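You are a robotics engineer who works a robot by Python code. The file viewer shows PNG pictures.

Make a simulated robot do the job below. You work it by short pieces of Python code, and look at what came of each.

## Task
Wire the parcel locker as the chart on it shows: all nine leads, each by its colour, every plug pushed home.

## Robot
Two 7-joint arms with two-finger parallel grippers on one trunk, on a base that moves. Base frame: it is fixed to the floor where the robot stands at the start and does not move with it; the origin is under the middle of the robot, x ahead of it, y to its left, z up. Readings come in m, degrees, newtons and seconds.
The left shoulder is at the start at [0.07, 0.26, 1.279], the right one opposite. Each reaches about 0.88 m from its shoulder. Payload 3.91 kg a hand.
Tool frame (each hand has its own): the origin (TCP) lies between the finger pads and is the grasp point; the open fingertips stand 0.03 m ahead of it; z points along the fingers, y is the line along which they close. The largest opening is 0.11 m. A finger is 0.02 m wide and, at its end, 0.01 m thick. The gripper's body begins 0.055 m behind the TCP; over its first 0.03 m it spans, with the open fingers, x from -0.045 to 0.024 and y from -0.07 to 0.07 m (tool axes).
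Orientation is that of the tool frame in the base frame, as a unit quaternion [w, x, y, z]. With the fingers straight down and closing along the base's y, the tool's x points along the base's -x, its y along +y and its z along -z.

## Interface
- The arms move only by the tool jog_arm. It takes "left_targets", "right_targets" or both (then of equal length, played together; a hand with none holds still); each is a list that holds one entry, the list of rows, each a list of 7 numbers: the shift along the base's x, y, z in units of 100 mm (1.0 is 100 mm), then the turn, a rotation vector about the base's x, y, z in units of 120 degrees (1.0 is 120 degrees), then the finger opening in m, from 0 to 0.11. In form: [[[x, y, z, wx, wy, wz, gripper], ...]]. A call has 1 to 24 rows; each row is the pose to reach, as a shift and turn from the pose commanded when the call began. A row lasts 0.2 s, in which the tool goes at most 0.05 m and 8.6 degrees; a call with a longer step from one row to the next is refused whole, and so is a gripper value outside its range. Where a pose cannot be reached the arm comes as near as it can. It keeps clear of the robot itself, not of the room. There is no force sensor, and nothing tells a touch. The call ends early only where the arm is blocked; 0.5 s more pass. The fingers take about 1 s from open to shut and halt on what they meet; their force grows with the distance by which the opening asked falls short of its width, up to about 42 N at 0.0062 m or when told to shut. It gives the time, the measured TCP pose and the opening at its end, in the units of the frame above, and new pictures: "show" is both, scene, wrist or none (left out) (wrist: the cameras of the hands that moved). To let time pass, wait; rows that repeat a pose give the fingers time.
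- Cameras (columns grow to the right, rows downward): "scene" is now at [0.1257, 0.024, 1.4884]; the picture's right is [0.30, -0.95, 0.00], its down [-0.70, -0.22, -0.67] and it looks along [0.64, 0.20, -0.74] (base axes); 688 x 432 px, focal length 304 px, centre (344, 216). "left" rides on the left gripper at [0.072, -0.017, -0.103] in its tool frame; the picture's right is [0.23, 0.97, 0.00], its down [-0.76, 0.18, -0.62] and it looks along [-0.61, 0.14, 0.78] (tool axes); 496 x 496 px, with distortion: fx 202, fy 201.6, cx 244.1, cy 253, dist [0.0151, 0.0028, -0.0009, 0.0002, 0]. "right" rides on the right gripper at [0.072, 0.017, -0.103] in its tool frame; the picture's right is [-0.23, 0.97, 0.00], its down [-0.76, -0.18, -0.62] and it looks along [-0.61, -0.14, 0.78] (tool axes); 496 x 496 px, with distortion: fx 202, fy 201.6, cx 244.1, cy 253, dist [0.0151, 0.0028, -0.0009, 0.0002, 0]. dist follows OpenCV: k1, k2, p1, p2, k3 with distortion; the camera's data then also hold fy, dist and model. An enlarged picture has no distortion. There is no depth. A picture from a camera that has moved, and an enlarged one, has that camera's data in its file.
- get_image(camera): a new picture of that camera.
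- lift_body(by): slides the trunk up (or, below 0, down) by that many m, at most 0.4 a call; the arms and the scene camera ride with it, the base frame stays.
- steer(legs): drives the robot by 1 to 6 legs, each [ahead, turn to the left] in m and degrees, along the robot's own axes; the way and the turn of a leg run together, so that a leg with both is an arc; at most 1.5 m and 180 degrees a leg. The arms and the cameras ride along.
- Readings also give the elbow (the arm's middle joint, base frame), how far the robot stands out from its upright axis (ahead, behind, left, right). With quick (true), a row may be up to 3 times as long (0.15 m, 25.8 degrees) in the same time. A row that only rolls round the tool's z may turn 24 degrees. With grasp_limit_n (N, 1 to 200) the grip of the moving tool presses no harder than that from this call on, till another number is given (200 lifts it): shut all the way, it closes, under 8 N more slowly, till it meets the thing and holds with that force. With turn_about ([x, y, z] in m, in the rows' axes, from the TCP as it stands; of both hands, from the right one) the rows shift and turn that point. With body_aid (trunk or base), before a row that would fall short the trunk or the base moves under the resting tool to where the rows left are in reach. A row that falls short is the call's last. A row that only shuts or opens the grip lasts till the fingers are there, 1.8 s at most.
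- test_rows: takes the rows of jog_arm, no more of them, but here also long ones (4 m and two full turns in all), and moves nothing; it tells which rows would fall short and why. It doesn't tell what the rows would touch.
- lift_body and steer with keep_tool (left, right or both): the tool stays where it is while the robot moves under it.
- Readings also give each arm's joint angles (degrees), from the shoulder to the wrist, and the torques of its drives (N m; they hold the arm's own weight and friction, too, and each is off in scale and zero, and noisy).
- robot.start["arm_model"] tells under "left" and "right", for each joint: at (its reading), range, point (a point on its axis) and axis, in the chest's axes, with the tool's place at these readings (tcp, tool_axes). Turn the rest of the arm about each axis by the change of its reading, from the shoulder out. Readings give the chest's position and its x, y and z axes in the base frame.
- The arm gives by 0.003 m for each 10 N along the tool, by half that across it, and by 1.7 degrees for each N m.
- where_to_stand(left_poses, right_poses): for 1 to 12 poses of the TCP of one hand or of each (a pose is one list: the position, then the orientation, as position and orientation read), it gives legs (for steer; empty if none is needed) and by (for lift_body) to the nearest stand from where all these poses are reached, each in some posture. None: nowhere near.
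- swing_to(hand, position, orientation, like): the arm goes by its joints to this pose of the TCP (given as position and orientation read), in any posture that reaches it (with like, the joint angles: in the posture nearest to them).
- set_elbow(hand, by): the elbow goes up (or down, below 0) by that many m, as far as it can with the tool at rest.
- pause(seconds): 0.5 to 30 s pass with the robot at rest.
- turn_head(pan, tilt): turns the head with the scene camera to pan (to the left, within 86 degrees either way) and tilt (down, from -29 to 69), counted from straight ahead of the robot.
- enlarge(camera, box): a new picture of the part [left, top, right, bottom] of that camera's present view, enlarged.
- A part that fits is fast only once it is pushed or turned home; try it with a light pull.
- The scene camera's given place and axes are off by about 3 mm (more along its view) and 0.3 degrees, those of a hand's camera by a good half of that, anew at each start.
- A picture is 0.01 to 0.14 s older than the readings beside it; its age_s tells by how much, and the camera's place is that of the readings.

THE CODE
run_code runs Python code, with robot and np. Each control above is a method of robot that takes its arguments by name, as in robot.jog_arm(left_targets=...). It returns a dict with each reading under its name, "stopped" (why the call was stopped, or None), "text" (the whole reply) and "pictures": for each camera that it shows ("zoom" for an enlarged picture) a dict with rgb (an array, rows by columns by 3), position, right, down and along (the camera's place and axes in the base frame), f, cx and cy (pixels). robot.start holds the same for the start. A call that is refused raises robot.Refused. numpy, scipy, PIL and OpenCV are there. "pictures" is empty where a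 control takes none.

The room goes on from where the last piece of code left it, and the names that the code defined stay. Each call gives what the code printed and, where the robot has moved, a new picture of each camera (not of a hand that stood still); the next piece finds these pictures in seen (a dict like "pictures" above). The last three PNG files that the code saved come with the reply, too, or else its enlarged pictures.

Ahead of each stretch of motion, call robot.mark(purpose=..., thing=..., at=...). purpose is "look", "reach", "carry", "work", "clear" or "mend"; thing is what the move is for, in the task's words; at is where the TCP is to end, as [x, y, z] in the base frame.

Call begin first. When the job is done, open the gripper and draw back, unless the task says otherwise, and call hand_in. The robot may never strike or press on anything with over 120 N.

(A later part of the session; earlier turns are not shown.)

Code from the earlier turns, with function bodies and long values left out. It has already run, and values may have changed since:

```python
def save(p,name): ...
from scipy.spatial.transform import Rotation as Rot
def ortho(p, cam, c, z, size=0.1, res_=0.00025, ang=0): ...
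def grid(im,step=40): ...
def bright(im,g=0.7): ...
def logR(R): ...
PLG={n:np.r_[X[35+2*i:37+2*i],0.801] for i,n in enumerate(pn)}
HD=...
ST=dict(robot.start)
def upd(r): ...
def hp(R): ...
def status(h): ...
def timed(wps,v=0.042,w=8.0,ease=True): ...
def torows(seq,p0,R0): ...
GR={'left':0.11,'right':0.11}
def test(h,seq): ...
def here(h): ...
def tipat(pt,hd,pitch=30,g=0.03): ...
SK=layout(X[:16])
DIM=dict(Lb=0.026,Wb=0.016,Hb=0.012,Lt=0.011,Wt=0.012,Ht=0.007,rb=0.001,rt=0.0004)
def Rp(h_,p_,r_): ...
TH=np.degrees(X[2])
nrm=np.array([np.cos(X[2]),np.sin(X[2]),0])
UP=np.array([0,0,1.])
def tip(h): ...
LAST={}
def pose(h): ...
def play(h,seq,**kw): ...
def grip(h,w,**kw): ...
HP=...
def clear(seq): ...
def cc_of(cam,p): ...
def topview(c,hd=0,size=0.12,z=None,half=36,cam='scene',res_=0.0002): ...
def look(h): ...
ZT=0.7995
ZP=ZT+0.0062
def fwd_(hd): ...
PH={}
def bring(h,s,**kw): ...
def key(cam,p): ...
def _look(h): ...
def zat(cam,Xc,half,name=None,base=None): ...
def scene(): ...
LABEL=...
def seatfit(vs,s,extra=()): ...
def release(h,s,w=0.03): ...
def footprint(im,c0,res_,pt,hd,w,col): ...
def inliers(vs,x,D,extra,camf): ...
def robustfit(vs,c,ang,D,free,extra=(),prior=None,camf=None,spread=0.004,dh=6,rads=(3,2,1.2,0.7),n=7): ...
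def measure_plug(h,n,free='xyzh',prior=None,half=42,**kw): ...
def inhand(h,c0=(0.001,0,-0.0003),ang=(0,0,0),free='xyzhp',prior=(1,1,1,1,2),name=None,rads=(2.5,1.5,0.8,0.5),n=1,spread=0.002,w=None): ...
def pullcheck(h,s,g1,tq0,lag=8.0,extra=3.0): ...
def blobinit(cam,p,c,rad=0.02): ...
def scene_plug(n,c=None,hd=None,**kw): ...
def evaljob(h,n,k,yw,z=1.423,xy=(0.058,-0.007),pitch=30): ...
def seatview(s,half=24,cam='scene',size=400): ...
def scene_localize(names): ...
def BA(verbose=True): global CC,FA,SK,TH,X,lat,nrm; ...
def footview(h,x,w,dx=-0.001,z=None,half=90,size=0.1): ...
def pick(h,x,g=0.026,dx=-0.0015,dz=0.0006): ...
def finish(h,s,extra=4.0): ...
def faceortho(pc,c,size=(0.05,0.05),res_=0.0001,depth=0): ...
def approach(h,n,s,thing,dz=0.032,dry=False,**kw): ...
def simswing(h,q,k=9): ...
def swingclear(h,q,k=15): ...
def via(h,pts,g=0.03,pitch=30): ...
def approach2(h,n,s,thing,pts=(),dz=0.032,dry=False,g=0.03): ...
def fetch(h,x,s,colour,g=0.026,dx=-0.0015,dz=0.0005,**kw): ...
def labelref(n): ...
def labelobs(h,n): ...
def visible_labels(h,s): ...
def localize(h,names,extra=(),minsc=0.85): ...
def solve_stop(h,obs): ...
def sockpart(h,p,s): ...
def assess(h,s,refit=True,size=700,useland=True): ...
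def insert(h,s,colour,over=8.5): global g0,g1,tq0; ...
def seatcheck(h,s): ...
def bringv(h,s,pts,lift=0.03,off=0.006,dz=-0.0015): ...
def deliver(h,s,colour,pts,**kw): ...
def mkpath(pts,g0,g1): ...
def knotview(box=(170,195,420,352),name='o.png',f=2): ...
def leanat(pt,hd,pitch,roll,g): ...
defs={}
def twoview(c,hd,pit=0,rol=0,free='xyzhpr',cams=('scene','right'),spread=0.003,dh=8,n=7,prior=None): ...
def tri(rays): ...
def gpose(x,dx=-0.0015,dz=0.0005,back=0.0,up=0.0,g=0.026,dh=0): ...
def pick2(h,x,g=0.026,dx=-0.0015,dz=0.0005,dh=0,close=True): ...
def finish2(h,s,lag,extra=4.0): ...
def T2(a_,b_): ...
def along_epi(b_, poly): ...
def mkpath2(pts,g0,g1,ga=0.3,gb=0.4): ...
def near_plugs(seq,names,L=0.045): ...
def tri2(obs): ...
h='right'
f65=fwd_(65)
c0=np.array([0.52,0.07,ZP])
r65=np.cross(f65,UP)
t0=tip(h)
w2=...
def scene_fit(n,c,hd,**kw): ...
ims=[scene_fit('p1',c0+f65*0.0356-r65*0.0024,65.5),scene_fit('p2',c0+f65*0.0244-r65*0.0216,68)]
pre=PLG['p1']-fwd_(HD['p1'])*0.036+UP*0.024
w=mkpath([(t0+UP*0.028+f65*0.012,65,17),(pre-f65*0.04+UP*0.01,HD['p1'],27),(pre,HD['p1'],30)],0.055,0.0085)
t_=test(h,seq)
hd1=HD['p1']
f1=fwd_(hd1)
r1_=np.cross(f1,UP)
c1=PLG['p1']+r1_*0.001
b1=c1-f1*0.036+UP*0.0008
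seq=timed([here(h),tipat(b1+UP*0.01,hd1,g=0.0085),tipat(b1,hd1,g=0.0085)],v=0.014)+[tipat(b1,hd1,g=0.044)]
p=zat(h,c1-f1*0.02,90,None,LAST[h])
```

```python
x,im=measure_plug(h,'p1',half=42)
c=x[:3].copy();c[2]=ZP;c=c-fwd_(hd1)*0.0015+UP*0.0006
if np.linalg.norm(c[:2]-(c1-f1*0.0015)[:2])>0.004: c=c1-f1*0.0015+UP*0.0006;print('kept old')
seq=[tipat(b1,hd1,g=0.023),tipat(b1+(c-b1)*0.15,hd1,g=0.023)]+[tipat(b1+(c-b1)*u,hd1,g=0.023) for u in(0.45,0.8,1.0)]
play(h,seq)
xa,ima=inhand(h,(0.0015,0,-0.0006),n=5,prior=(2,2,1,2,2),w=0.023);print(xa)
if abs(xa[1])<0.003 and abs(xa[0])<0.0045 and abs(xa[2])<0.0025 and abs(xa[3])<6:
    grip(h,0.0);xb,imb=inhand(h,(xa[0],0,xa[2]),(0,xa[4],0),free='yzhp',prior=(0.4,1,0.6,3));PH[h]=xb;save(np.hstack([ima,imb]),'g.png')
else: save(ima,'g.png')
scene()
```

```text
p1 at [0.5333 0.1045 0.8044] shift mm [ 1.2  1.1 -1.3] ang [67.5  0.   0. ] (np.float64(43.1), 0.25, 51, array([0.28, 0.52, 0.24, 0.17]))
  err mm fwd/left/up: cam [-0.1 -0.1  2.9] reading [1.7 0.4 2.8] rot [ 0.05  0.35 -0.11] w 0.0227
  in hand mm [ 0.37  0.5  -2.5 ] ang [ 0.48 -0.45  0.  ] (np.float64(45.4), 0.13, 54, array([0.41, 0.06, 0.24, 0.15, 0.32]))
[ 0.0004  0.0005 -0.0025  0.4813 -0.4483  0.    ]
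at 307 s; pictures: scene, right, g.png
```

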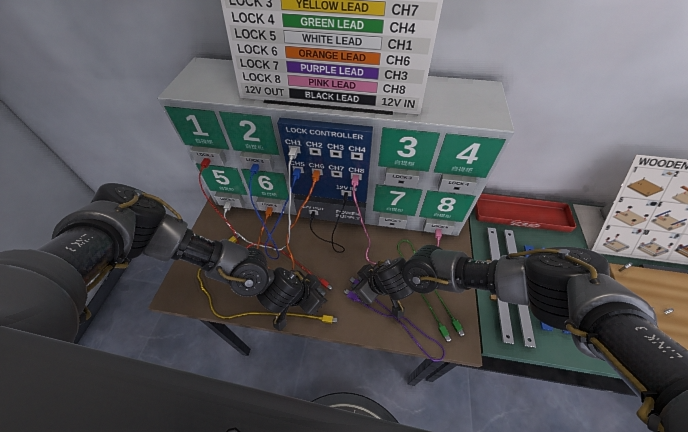

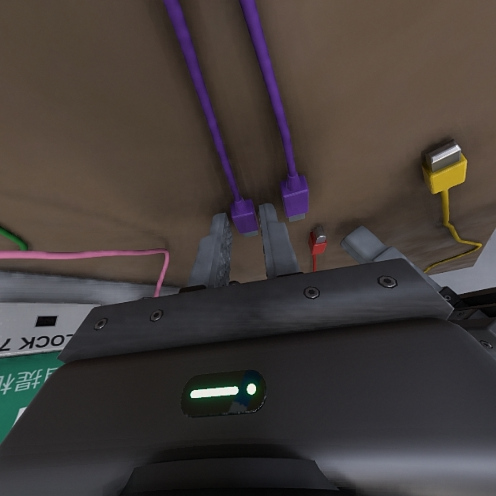

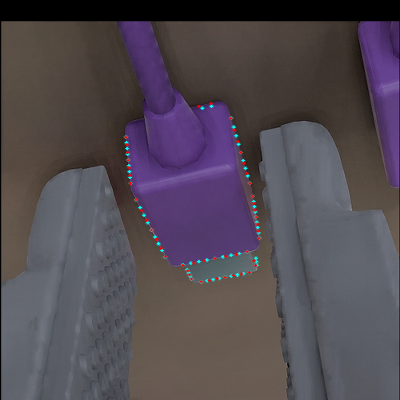

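```python
p0_,R0_=pose(h)
play(h,[(p0_-UP*0.002,R0_,0.023)]+[(p0_-UP*0.002,R0_,0.0)])
xb,imb=inhand(h,(xa[0],0,-0.0005),(0,xa[4],0),free='xyzhp',prior=(0.5,0.4,1,0.6,3));PH[h]=xb;save(imb,'g.png')
print(ST[h+'_gripper_width'])
z=robot.enlarge(camera='scene',box=[330,170,460,280])['pictures']['zoom'];save(bright(z['rgb']),'a.png')
z3=robot.enlarge(camera='right',box=[0,180,200,380])['pictures']['zoom'];save(bright(z3['rgb']),'b.png')
```

```text
err mm fwd/left/up: cam [ 1.2 -0.1 -0.5] reading [1.7 0.1 0.2] rot [-0.06  0.07  0.03] w 0.0147
  in hand mm [ 0.37 -0.   -1.01] ang [-0.02 -0.07  0.  ] (np.float64(16.9), 0.06, 23, array([0.42, 0.08, 0.26, 0.18, 0.42]))
0.0147
at 308 s; pictures: scene, right, g.png, a.png, b.png
```

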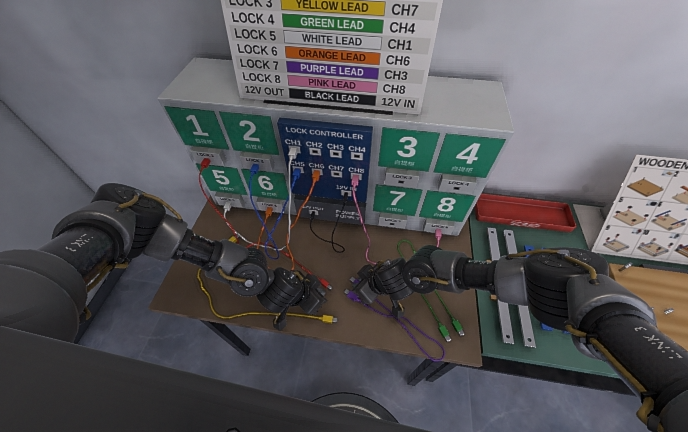

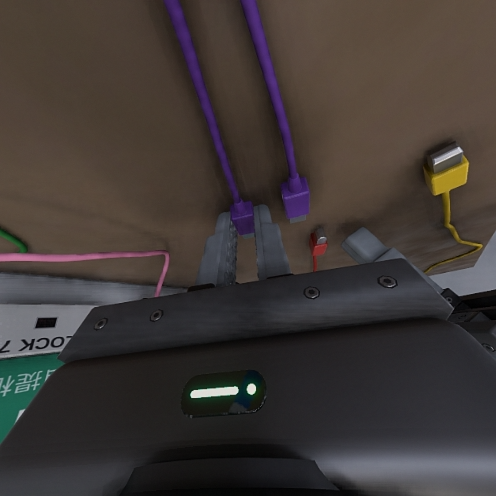

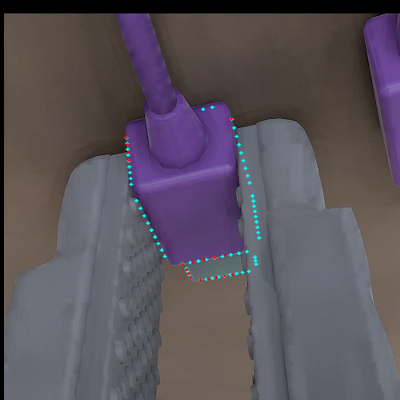

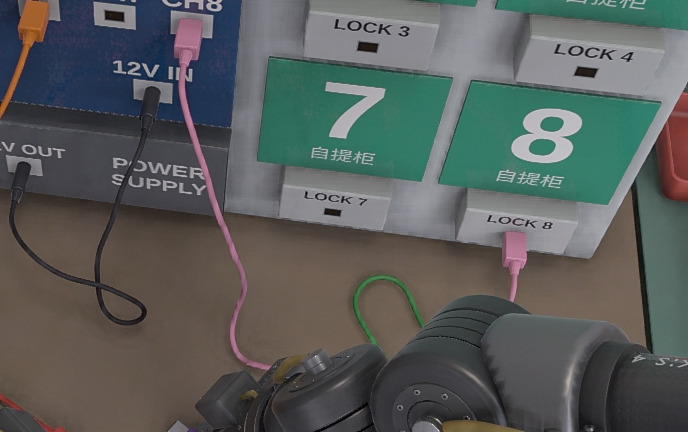

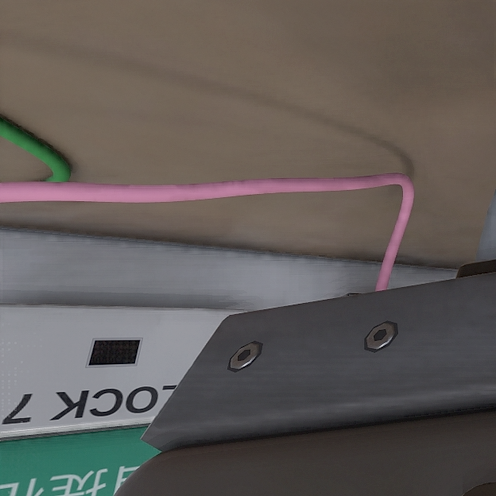

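```python
z['stop']=LAST['scene']['stop'];z3['stop']=LAST['right']['stop'];a=cc_of('scene',z);b=cc_of('right',z3)
sc_pts=np.array([(250,364),(238,355),(232,335),(236,315),(243,295),(243,272),(232,245),(220,215),(208,180),(195,140)],float)
dn=np.array([sc_pts[i]+(sc_pts[i+1]-sc_pts[i])*u for i in range(len(sc_pts)-1) for u in np.linspace(0,1,8,endpoint=False)])
for uv in [(405,185),(403,215),(392,250),(384,285)]:
    best=min(((tri2([(a,*s_),(b,*uv)])) for s_ in dn),key=lambda r:sum(r[1]));print(uv,best)
seq,ok=bringv(h,'L7',[(np.array([0.57,0.06,0.868]),42),(np.array([0.635,0.032,0.868]),16)])
```

```text
(405, 185) (array([0.611 , 0.0926, 0.8124]), [0.0, 0.0])
(403, 215) (array([0.5987, 0.0834, 0.8292]), [0.1, 0.1])
(392, 250) (array([0.6337, 0.1042, 0.8289]), [0.1, 0.1])
(384, 285) (array([0.6353, 0.1029, 0.8422]), [0.2, 0.2])
10 hand clears face 49 mm, table 82 mm every row is in reach
at 308 s; pictures: scene
```

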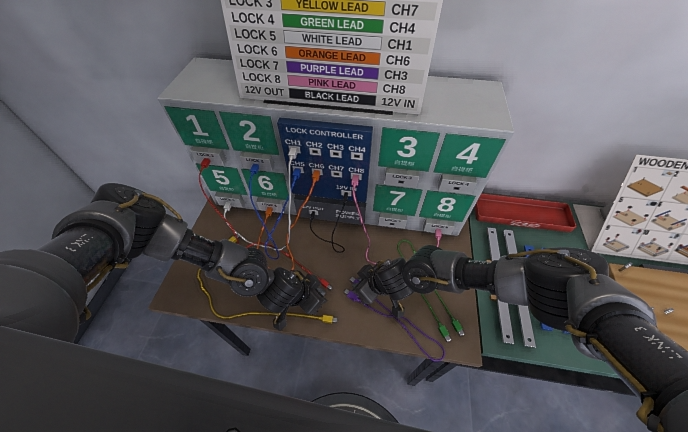

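```python
print(LABEL['L7'])
ok=deliver(h,'L7','purple',[(np.array([0.57,0.06,0.868]),42),(np.array([0.635,0.032,0.868]),16)]);scene()
```

```text
LOCK 7
10 hand clears face 49 mm, table 82 mm every row is in reach
  err mm fwd/left/up: cam [-1.  -2.8 -0.7] reading [-1.1 -3.4 -0.4] rot [ 0.26 -0.31  0.11] w 0.0147
right tcp [0.6744 0.0486 0.8756] tip [0.6893 0.0512 0.8497] head/pitch/roll [ 9.21 30.31  0.26] w 0.0147 q [53.9, 0.4, -90.0, 51.1, -33.7, -43.9, 113.4] chest [ 0.0599 -0.0053  1.4213] 6.67 t 310.4
  in hand mm [ 0.37  0.01 -1.07] ang [0.26 0.13 0.  ] (np.float64(16.9), 0.11, 22, array([0.05, 0.08, 0.19, 0.26]))
   label L8 score 0.98 [0.8 0.5]
  stop offset [-0.16 -0.61 -0.29  0.15  0.25 -0.02] res [-0.   0.2]
   socket L7 edges {'R': -0.12, 'T': 0.31, 'B': 0.17}
  stop offset [-0.37 -0.5  -0.39 -0.25  0.25  0.16] res [-0.  -0.3 -0.   0.4]
  shoulder gap 33.4 | tip left 3.74 up -3.77 mm | yaw/pitch/roll [ 0.37 -0.17  0.24] torques [19.52, -5.02, 6.27, 0.9, 0.97, -0.41, 0.16]
at 310 s; pictures: scene, right, o.png
```

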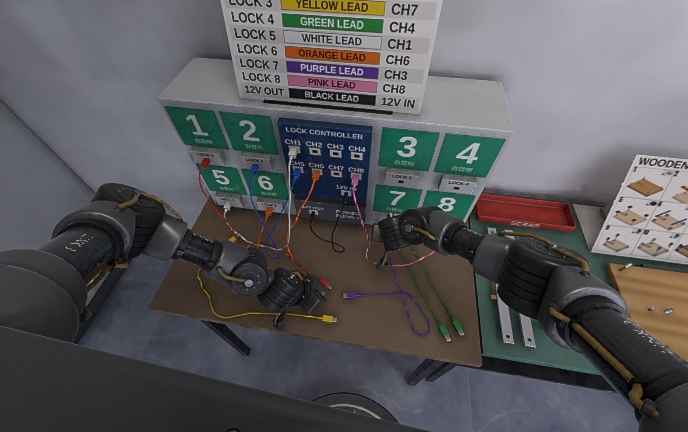

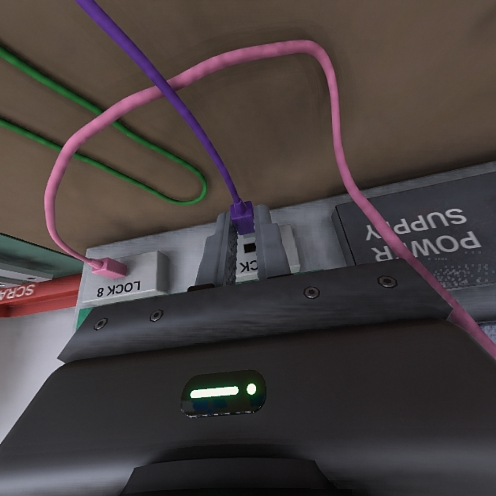

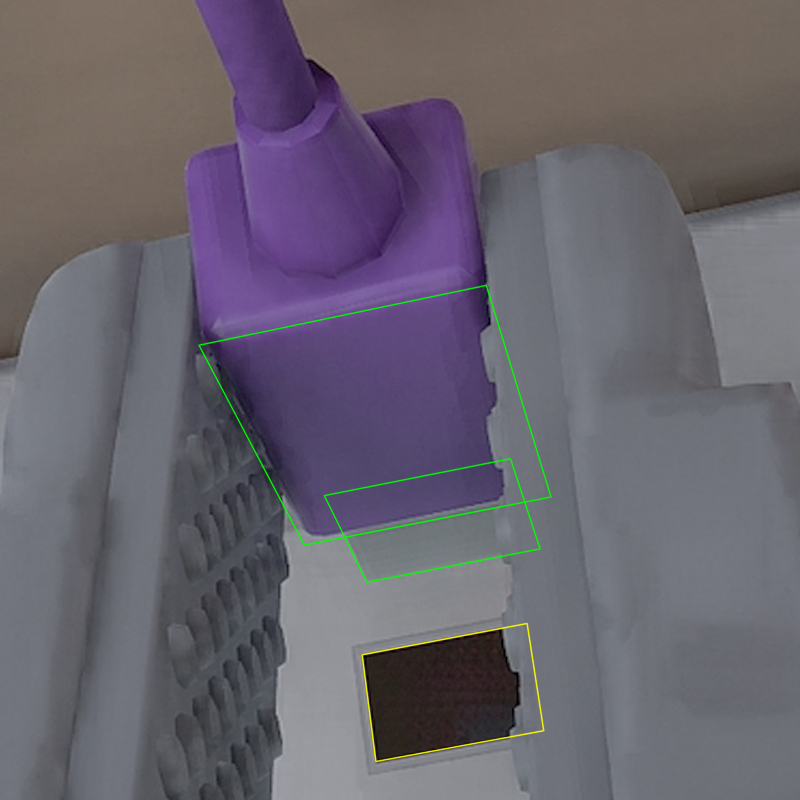

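```python
ok=insert(h,'L7','purple');print(ok)
```

```text
err mm fwd/left/up: cam [1.1 1.6 0.6] reading [1.3 1.3 1.2] rot [-0.45  0.12 -0.15] w 0.0147
  in hand mm [ 0.37 -0.   -1.13] ang [ 0.27 -0.28  0.  ] (np.float64(17.7), 0.09, 22, array([0.05, 0.12, 0.16, 0.4 ]))
   label L8 score 0.98 [-0.4  0.1]
  stop offset [ 0.25  0.11 -0.1   0.21  0.23  0.11] res [-0.1  0.2]
   socket L7 edges {'R': 0.1, 'T': 0.18}
  stop offset [ 0.31  0.02 -0.27 -0.16  0.21  0.31] res [-0.2 -0.2  0.1  0.3]
  shoulder gap 16.3 | tip left 1.53 up -0.42 mm | yaw/pitch/roll [-0.04 -0.23 -0.46] torques [20.02, -4.04, 6.29, 1.04, 0.81, -0.5, 0.21]
  moved fwd/left/up [18.  -0.1  0.7] asked (24.8, np.float64(-1.53), -0.18) w 0.0147 
   label L8 score 0.98 [-0.5  0. ]
  stop offset [-0.07  0.57  0.06  0.08  0.21 -0.23] res [0.1 0.2]
  shoulder gap -0.6 | tip left 0.84 up 0.22 mm | yaw/pitch/roll [-0.06  0.53 -0.55] torques [28.08, -5.27, 6.64, 0.99, 4.1, -0.43, 0.2]
force [14.7  4.1 -0.7]
True
at 314 s; pictures: scene, right, o.png
```

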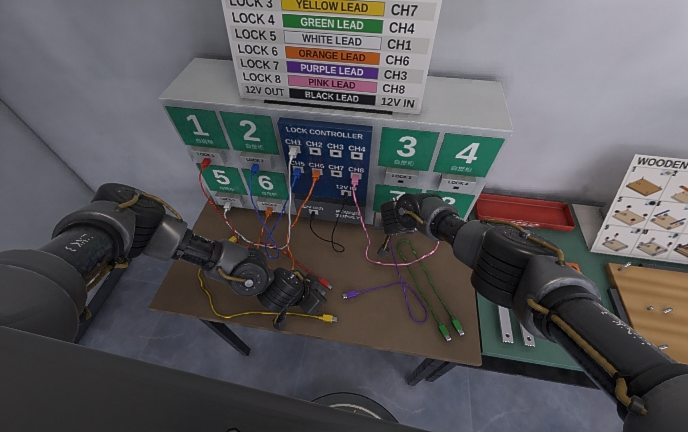

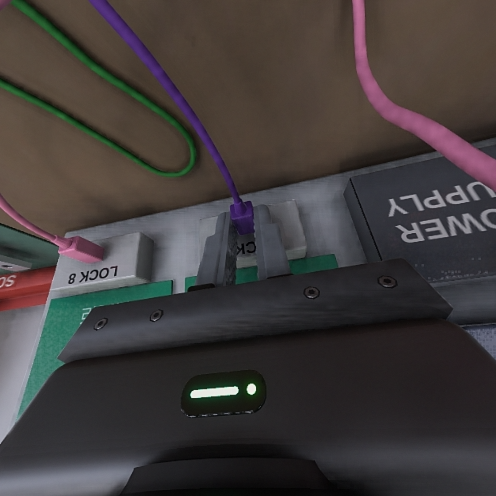

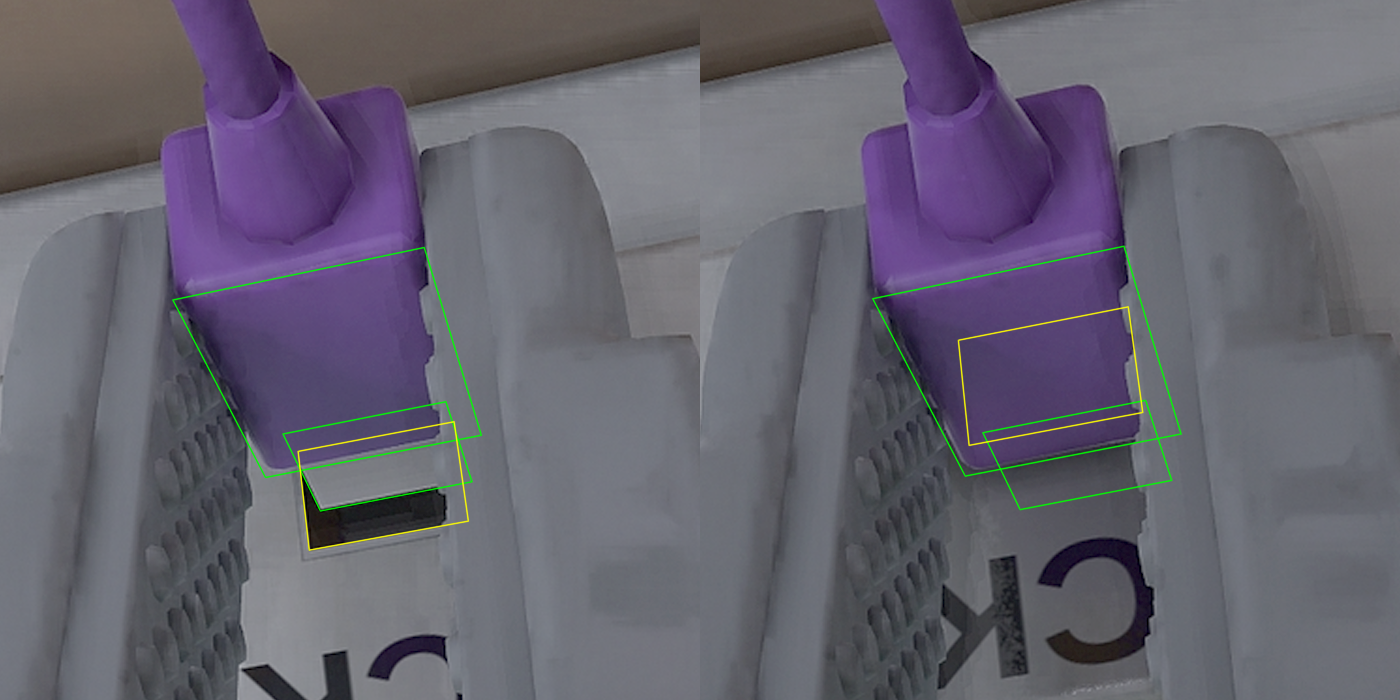

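```python
ok=finish(h,'L7')
if ok: save(seatcheck(h,'L7'),'o.png');knotview((270,200,510,380),'a.png')
```

```text
moved fwd/left/up [-1.1 -0.3 -0.3] asked (np.float64(-11.907281233002008), 0, 0.6) w 0.0147 
   label L8 score 0.98 [-2.1 -0.1]
  stop offset [ 0.77  1.2  -0.23  0.14  0.21 -0.06] res [-0.   0.2]
  shoulder gap -0.3 | tip left 0.88 up 0.30 mm | yaw/pitch/roll [-0.12 -0.24 -0.37] torques [17.35, -7.17, 5.24, 2.37, -0.08, 0.09, 0.21]
force [-4.7  2.5 -0.3]
holds True
  w 0.0297 t 315.5
   label L8 score 0.98 [-0.8 -0.5]
  stop offset [0.51 0.24 0.34 0.17 0.15 0.13] res [-0.1  0.2]
   label L8 score 0.98 [-0.8 -0.5]
  stop offset [0.51 0.24 0.34 0.17 0.15 0.13] res [-0.1  0.2]
   label L7 score 0.90 [ 0.6 -0.1]
  stop offset [ 1.36 -0.48 -0.22 -0.47  0.08  0.35] res [-0.3 -0.6  0.5  1.1]
  seat of L7 if on axis: gap -0.31 left 0.05 (0.59, 39, array([0.13, 0.04, 0.01]))
at 315 s; pictures: scene, right, r.png, o.png, a.png
```

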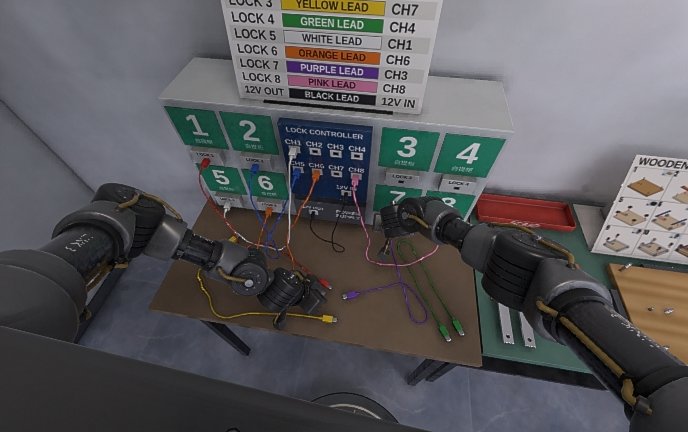

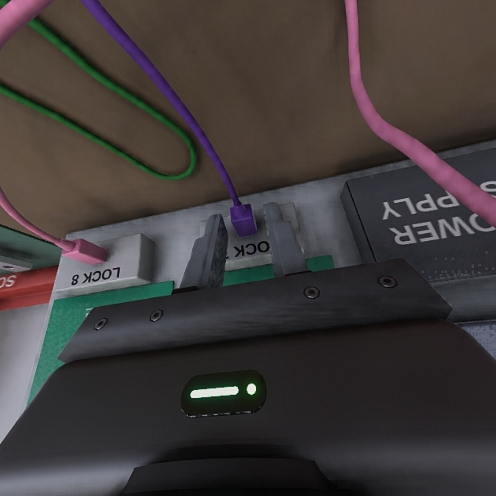

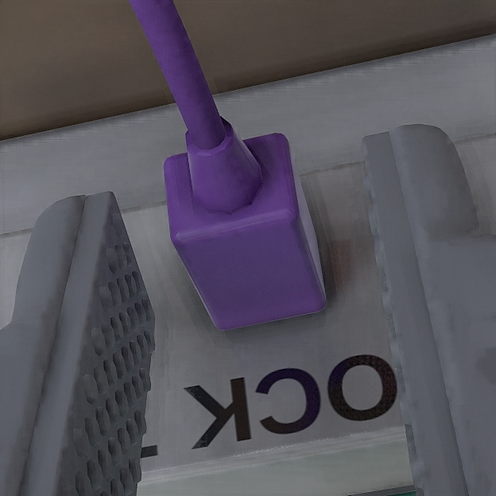

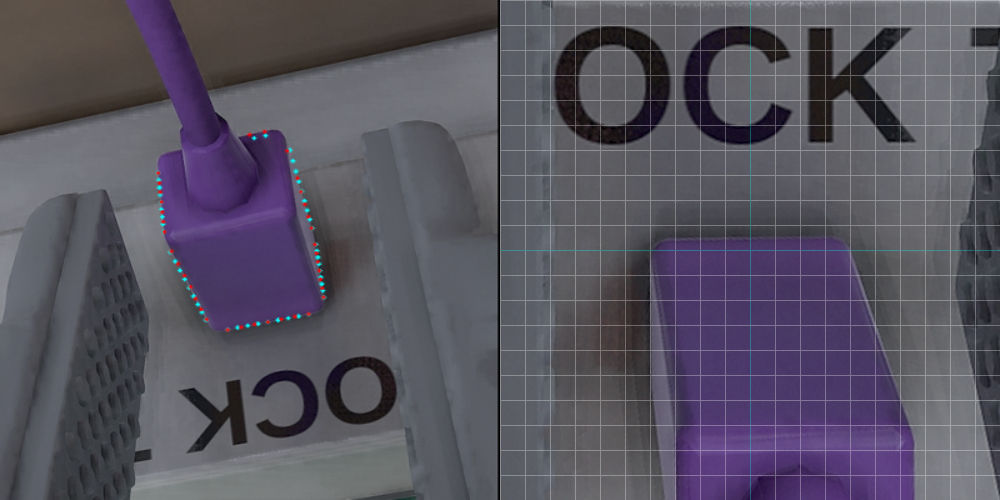

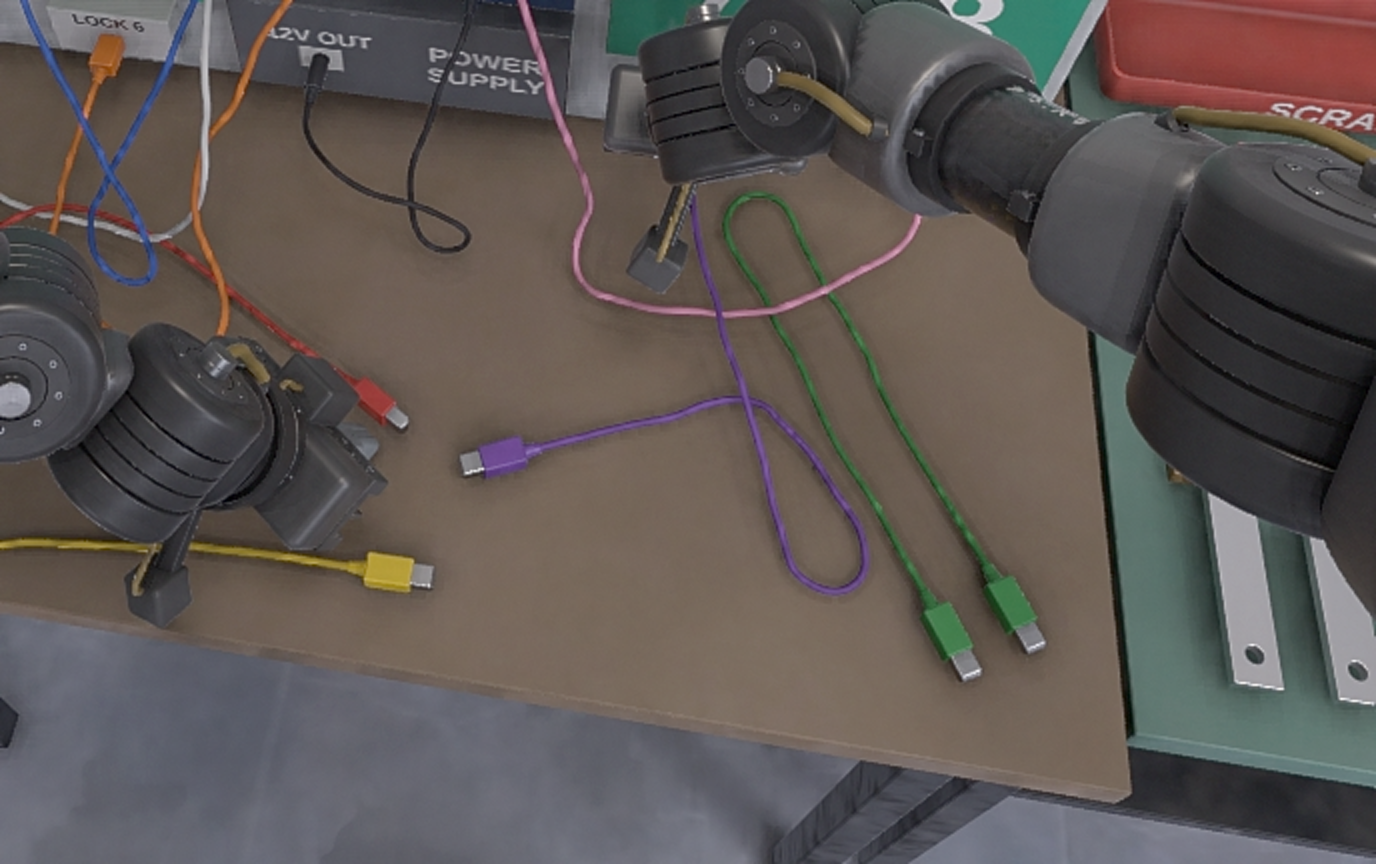

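```python
print(defs['torows']); print(defs['zat']); print(defs['dense'])
p,im=topview(np.array([0.49,0.16]),0,size=0.16,half=48);save(im,'c.png')
```

```text
at 315 s; pictures: c.png
```

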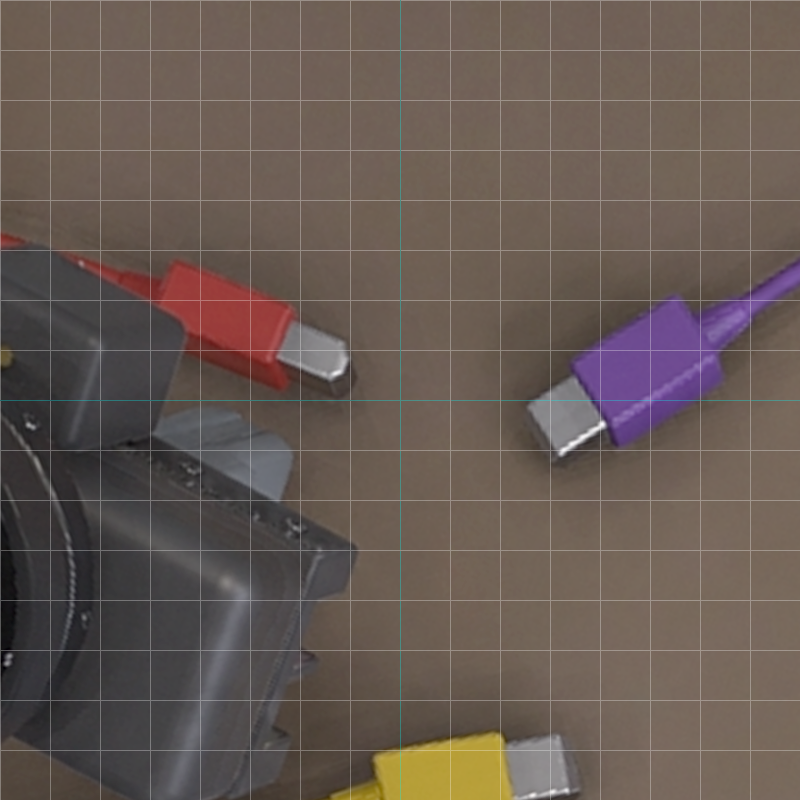

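```python
x,im=twoview([0.502,0.194,0.8075],-112,0,90,free='xyh',cams=('scene',),spread=0.0015,dh=4);save(im,'a.png')
PLG['r1']=x[:3].copy();HD['r1']=x[3]
scene_fit('p2',np.array([0.496,0.111,ZP]),118)
def play2(sl,sr,**kw):
    n=max(len(sl),len(sr));sl=list(sl)+[sl[-1]]*(n-len(sl));sr=list(sr)+[sr[-1]]*(n-len(sr))
    (pl,Rl),(pr,Rr)=pose('left'),pose('right');nch=int(np.ceil(n/24));sz=int(np.ceil(n/nch))
    for i in range(0,n,sz):
        a_,b_=sl[i:i+sz],sr[i:i+sz]
        r=upd(robot.jog_arm(left_targets=[torows(a_,pl,Rl)],right_targets=[torows(b_,pr,Rr)],**kw))
        pl,Rl,GR['left']=a_[-1];pr,Rr,GR['right']=b_[-1]
        extra=[l for l in r['text'].split('\n') if not any(l.startswith(k) for k in('time_s','left_','right_','trunk travel','robot x','stands out','chest','head pan','at ','left joints allow','right joints allow'))]
        if extra: print('NOTE',extra)
        if r.get('stopped') or np.linalg.norm(np.array(ST['left_position'])-pl)>0.012 or np.linalg.norm(np.array(ST['right_position'])-pr)>0.012: print('off by',np.array(ST['left_position'])-pl,np.array(ST['right_position'])-pr);break
    for hh,p_,R_ in(('left',pl,Rl),('right',pr,Rr)):
        look(hh);print('  ',hh,'err mm',((pose(hh)[0]-p_)*1000).round(1),'rot',np.degrees(logR(pose(hh)[1]@R_.T)).round(2),'w',ST[hh+'_gripper_width'])
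    return r
def test2(sl,sr):
    n=max(len(sl),len(sr));sl=list(sl)+[sl[-1]]*(n-len(sl));sr=list(sr)+[sr[-1]]*(n-len(sr));k=int(np.ceil(n/24))
    return robot.test_rows(left_targets=[torows(sl[::-1][::k][::-1],*pose('left'))],right_targets=[torows(sr[::-1][::k][::-1],*pose('right'))])['text']
def tonguepose(c,Rpl,lean=35,d=0.0225,dz=-0.0006,g=0.02,side=1):
    # hand on the tongue of a plug (frame Rpl with y across its width, pointing to the hand's side), coming from the front
    f_,u_=Rpl[:,0],side*Rpl[:,1];t=np.radians(lean);z_=-np.sin(t)*f_-np.cos(t)*u_;y_=np.cross(u_,-f_);R=np.stack([np.cross(y_,z_),y_,z_],1)
    return (c+d*f_+dz*u_-0.03*z_,R,g)
def plugpath(keys,n=48):
    from scipy.interpolate import PchipInterpolator
    P_=np.array([np.r_[k[0],k[1:]] for k in keys],float);d=np.r_[0,np.cumsum(np.maximum(np.linalg.norm(np.diff(P_[:,:3],axis=0),axis=1)/0.042,np.linalg.norm(np.diff(P_[:,3:],axis=0),axis=1)/8))]
    f_=PchipInterpolator(d,P_);return [(q[:3],Rp(*q[3:6])) for q in f_(np.linspace(0,d[-1],n+1))]
c=PLG['r1'];hr=HD['r1']
g_=tonguepose(c,Rp(hr,0,90));print(hp(g_[1]),g_[0]+0.03*g_[1][:,2])
HO=np.array([0.50,0.19,0.93]);PSI=-45
pp=plugpath([(c,hr,0,90),(c+UP*0.03,hr+2,0,92),(np.array([0.50,0.19,0.885]),-85,0,125),(HO,PSI,0,180)])
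wr=[tonguepose(a_,b_,g=0) for a_,b_ in pp];print(clear(wr),wr[-1][1][:,2],wr[-1][1][:,0])
h='right';tg=g_[0]+0.03*g_[1][:,2]
w0=mkpath([(np.array([0.695,0.048,0.882]),9,30),(np.array([0.60,0.045,0.895]),25,31),(np.array([0.51,0.11,0.865]),58,34),(tg+UP*0.024,hr+180,35)],0.03,0.022)
print(test('right',timed(w0+[g_]+wr)))
```

```text
[0.5038 0.1938 0.8075] [-112.2    0.    90. ] (np.float64(31.3), 0.56, 39, array([0.08, 0.12, 0.28]))
   p2 [  0.4956   0.1103   0.8057 123.1418] (np.float64(28.8), 0.86, 49, array([0.08, 0.09, 0.24]))
[67.8068 35.      0.    ] [0.4953 0.1729 0.8069]
hand clears face 142 mm, table 48 mm [ 0.1736  0.9848 -0.    ] [ 0.9848 -0.1736 -0.    ]
every row is in reach
at 315 s; pictures: scene, a.png
```

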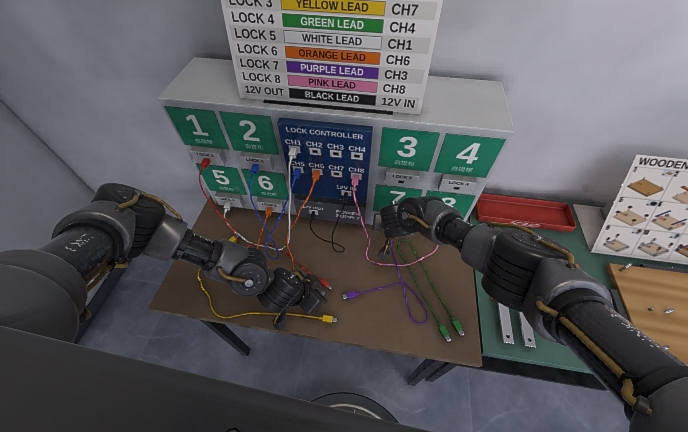

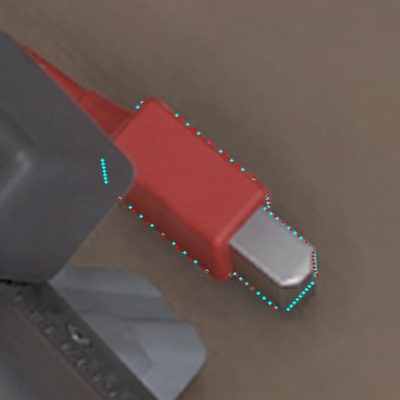

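```python
h='left'
for PSI_,HO_ in [(-45,HO),(-35,HO),(-45,np.array([0.52,0.19,0.92])),(-35,np.array([0.52,0.19,0.92]))]:
    wt=HO_-fwd_(PSI_)*0.065+UP*0.04;t0=tip(h)
    wl=mkpath([(t0+np.array([-0.01,0.01,0.03]),-30,28),(wt,PSI_,30)],0.0,0.03)
    w2=[tipat(HO_,PSI_),tipat(np.array([0.55,0.22,1.01]),-15,24),tipat(SK['C2']-0.0455*nrm,TH),tipat(SK['C2']-0.004*nrm,TH)]
    print(PSI_,HO_,test(h,timed(wl+w2[:1])),'|',test(h,timed(wl+w2)))
```

```text
-45 [0.5  0.19 0.93] every row is in reach | every row is in reach
-35 [0.5  0.19 0.93] every row is in reach | every row is in reach
-45 [0.52 0.19 0.92] every row is in reach | every row is in reach
-35 [0.52 0.19 0.92] every row is in reach | every row is in reach
at 315 s; pictures: scene
```

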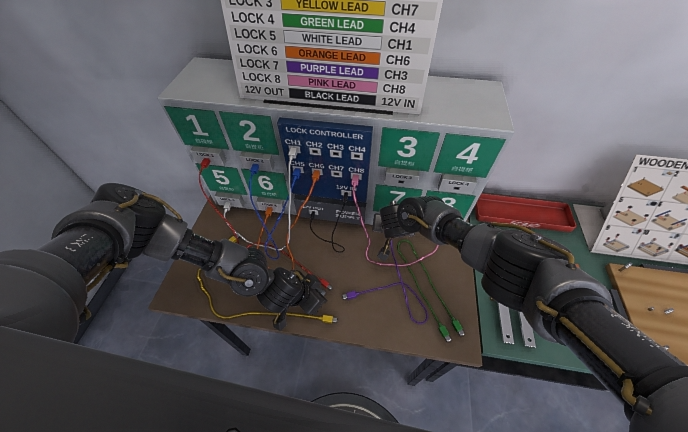

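```python
h='left';wt=HO-fwd_(PSI)*0.065+UP*0.04;t0=tip(h)
sl=timed(mkpath([(t0+np.array([-0.01,0.01,0.03]),-30,28),(wt,PSI,30)],0.0,0.03))
sr=timed(w0);print(len(sl),len(sr),clear(sl),clear(sr),test2(sl,sr))
robot.mark(purpose="reach",thing="red lead's free plug (by its tongue, to roll it flat)",at=g_[0].tolist())
play2(sl,sr);scene();h='right';status('left');status('right')
x,im=twoview(PLG['r1'],HD['r1'],0,90,free='xyzh',cams=('right',),spread=0.0015,dh=3,prior=[4,4,1,4]);save(im,'a.png')
p=zat('right',PLG['r1'],60,None,LAST['right']);save(bright(p['rgb']),'b.png')
```

```text
6 11 hand clears face 195 mm, table 86 mm hand clears face 32 mm, table 72 mm every row is in reach
   left err mm [-0.3  1.5  1.5] rot [-0.07  0.1   0.5 ] w 0.0299
   right err mm [ 0.4 -2.   1.5] rot [-0.08  0.32 -0.12] w 0.0225
left tcp [0.4431 0.248  0.9975] tip [0.4538 0.2375 0.9715] head/pitch/roll [-44.5   29.98  -0.12] w 0.0299 q [75.4, 49.4, -121.1, 123.6, -22.3, -34.2, 87.5] chest [ 0.0587 -0.0059  1.4234] 6.67 t 318.1
right tcp [0.4892 0.155  0.857 ] tip [0.4956 0.1709 0.8323] head/pitch/roll [67.69 34.8   0.27] w 0.0225 q [53.7, 0.7, -111.7, 72.5, -18.1, -28.2, 80.4] chest [ 0.0587 -0.0059  1.4234] 6.67 t 318.1
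   [0.5025 0.1894 0.81  ] [-111.9    0.    90. ] (np.float64(45.1), 0.47, 59, array([0.27, 0.5 , 0.4 , 0.16]))
at 318 s; pictures: scene, right, left, a.png, b.png
```

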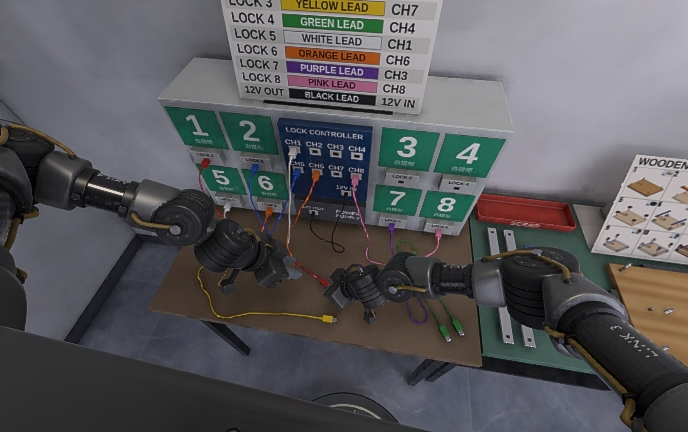

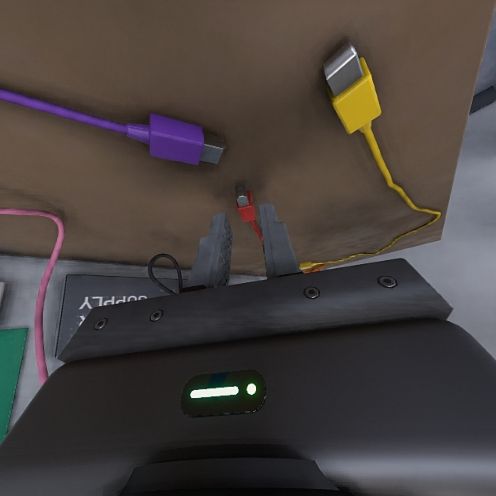

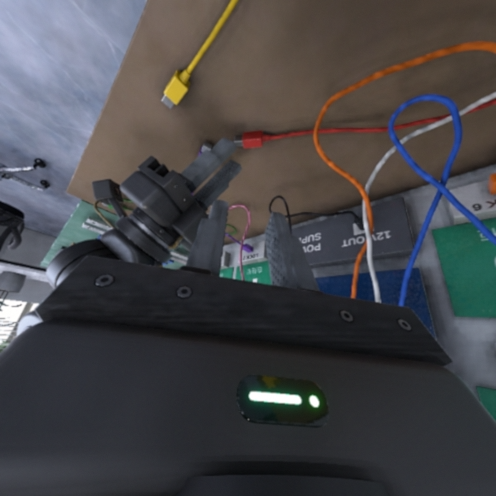

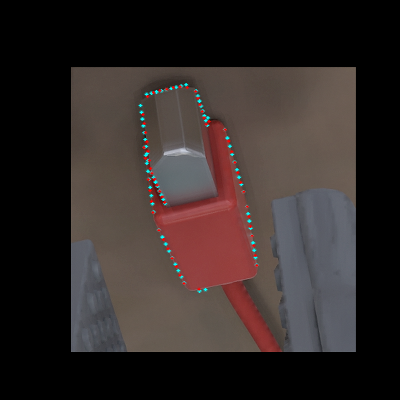

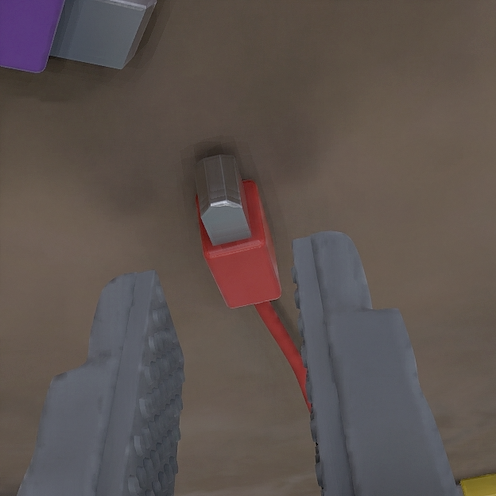

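```python
x,im=twoview(PLG['r1'],HD['r1'],0,90,free='xyh',cams=('right',),spread=0.001,dh=3,prior=[4,4,4])
x2,im2=twoview(PLG['r1'],HD['r1'],0,90,free='xyzh',cams=('right','left','scene'),spread=0.001,dh=3,prior=[4,4,1,4]);save(im2,'a.png')
```

```text
[0.5041 0.1926 0.8075] [-111.5    0.    90. ] (np.float64(35.2), 0.78, 57, array([0.07, 0.13, 0.11]))
   [0.5042 0.1931 0.8069] [-111.4    0.    90. ] (np.float64(87.8), 1.02, 144, array([0.03, 0.03, 0.05, 0.1 ]))
at 318 s; pictures: a.png
```

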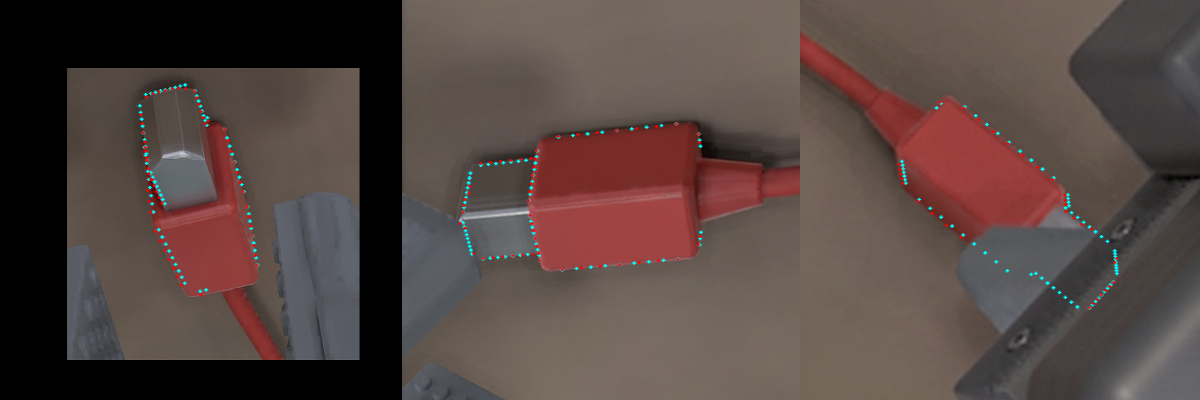

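```python
c=np.array([0.5042,0.193,0.8073]);hr=-111.5;PLG['r1']=c;HD['r1']=hr
g_=tonguepose(c,Rp(hr,0,90),d=0.0218,dz=-0.0006,g=0.02)
play(h,timed([here(h),(g_[0]+UP*0.01,g_[1],0.02),g_],v=0.016));look('left');scene()
p=zat('left',c+fwd_(hr)*0.015,36,None,LAST['left']);p2_=zat('right',c+fwd_(hr)*0.015,42,None,LAST['right'])
save(np.hstack([bright(p['rgb']),bright(p2_['rgb'])]),'a.png');status(h)
```

```text
err mm fwd/left/up: cam [ 0.6 -0.1 -1.9] reading [ 1.6 -0.  -1.9] rot [ 0.01 -0.07  0.  ] w 0.0195
right tcp [0.4902 0.1573 0.8293] tip [0.4965 0.1733 0.8048] head/pitch/roll [68.5  35.07  0.01] w 0.0195 q [51.7, -1.4, -114.5, 65.9, -14.4, -24.2, 78.3] chest [ 0.0585 -0.0058  1.4233] 6.67 t 319.2
at 319 s; pictures: scene, right, a.png
```

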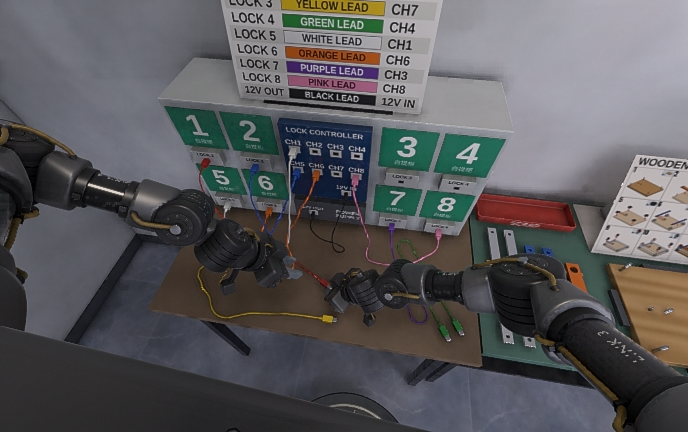

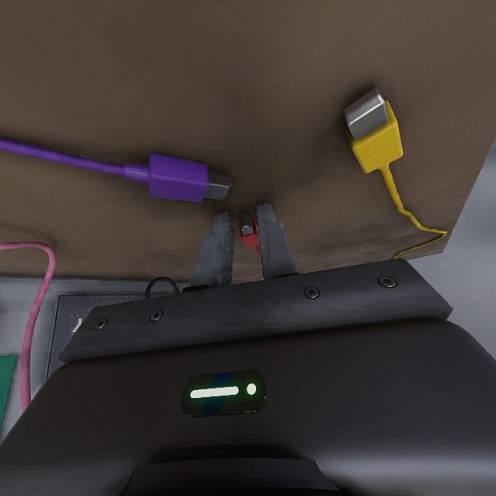

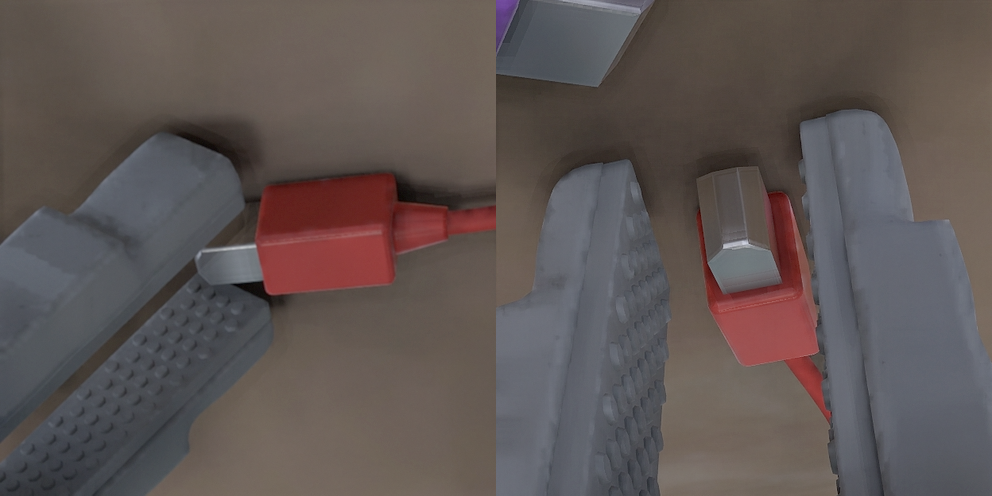

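```python
grip(h,0.0);look('left');scene()
p=zat('left',c+fwd_(hr)*0.015,36,None,LAST['left']);p2_=zat('right',c+fwd_(hr)*0.015,42,None,LAST['right'])
save(np.hstack([bright(p['rgb']),bright(p2_['rgb'])]),'a.png');status(h)
x2,im2=twoview(PLG['r1'],HD['r1'],0,90,free='xyzhp',cams=('left',),spread=0.001,dh=3,prior=[2,2,0.5,4,3])
```

```text
w 0.0067 t 320.0
right tcp [0.4899 0.1578 0.8289] tip [0.4962 0.1738 0.8043] head/pitch/roll [68.52 35.04 -0.01] w 0.0067 q [51.7, -1.4, -114.4, 65.9, -14.5, -24.2, 78.3] chest [ 0.0585 -0.0055  1.4233] 6.67 t 320.0
   [0.504  0.1941 0.8074] [-111.9   -1.3   90. ] (np.float64(36.0), 0.36, 46, array([0.23, 0.2 , 0.38, 0.47, 0.53]))
at 320 s; pictures: scene, right, a.png
```

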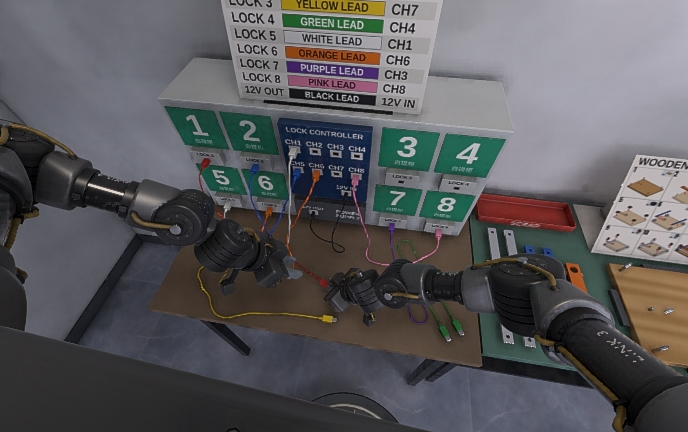

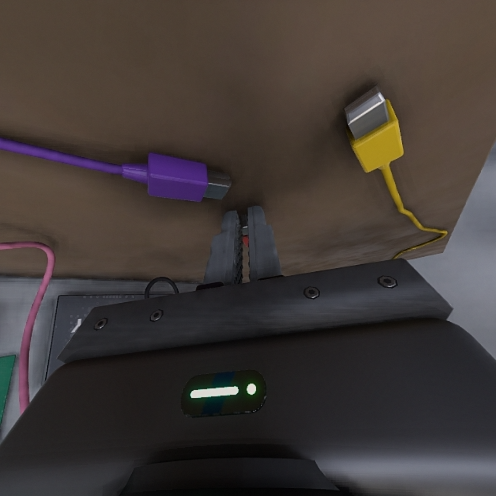

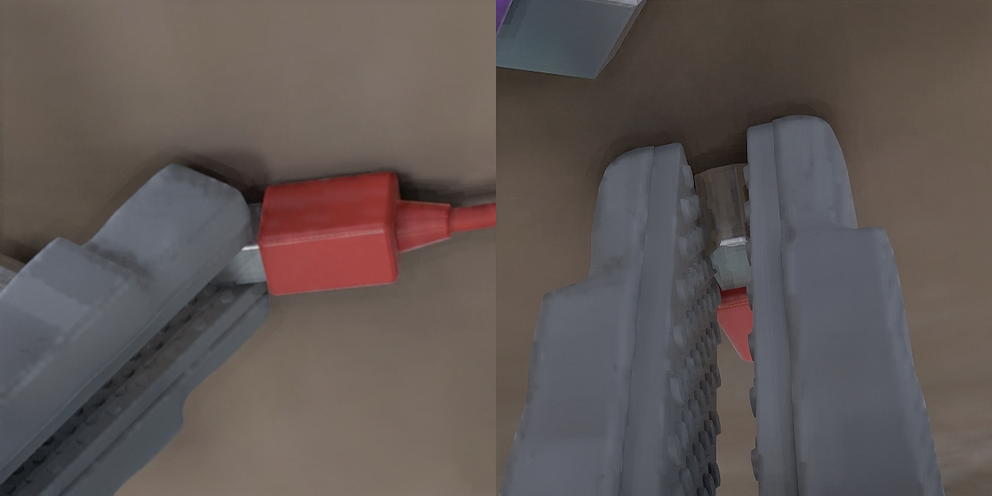

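```python
c=np.array([0.5041,0.1937,0.8072]);Rpl=Rp(-111.7,-0.5,90);pr,Rr=pose('right')
Tc,TR=Rpl.T@(pr-c),Rpl.T@Rr
pp=plugpath([(c,-111.7,-0.5,90),(c+np.array([0,0.003,0.028]),-109,0,93),(np.array([0.50,0.198,0.885]),-85,0,128),(HO,PSI,0,180)])
wr=[(a_+b_@Tc,b_@TR,0.0) for a_,b_ in pp];seq=timed(wr,v=0.035)
pl,Rl=pose('left');LP=np.vstack([pl+HP@Rl.T,[pl+Rl@np.array([0,s_*0.02,z_]) for s_ in(1,-1) for z_ in(0.03,0,-0.03)]])
print(len(seq),clear(seq),test(h,seq),'to left hand',min(np.linalg.norm((p_+HP@R_.T)[:,None]-LP[None],axis=2).min() for p_,R_,_ in seq))
robot.mark(purpose="carry",thing="red lead's plug to the left hand, rolled flat",at=seq[-1][0].tolist())
play(h,seq);look('left');scene();status(h)
pr,Rr=pose('right');Rpl=Rr@TR.T;cpl=pr-Rpl@Tc;print(cpl,Rot.from_matrix(Rpl).as_euler('ZYX',degrees=True))
p=zat('left',cpl,42,None,LAST['left']);save(bright(p['rgb']),'a.png')
```

```text
16 hand clears face 140 mm, table 61 mm every row is in reach to left hand 0.060356580809087
  err mm fwd/left/up: cam [ 1.1  0.3 -1. ] reading [ 1.1  0.9 -1.5] rot [0.23 0.2  0.08] w 0.0067
right tcp [0.5135 0.1474 0.9291] tip [0.5184 0.177  0.9291] head/pitch/roll [-17.6  -90.98 -89.86] w 0.0067 q [43.3, 4.0, -126.1, 50.3, 51.4, 19.5, -16.9] chest [ 0.0592 -0.0055  1.4212] 6.67 t 323.7
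[0.5011 0.1899 0.9292] [ -44.9186    0.2803 -179.8831]
at 324 s; pictures: scene, right, a.png
```

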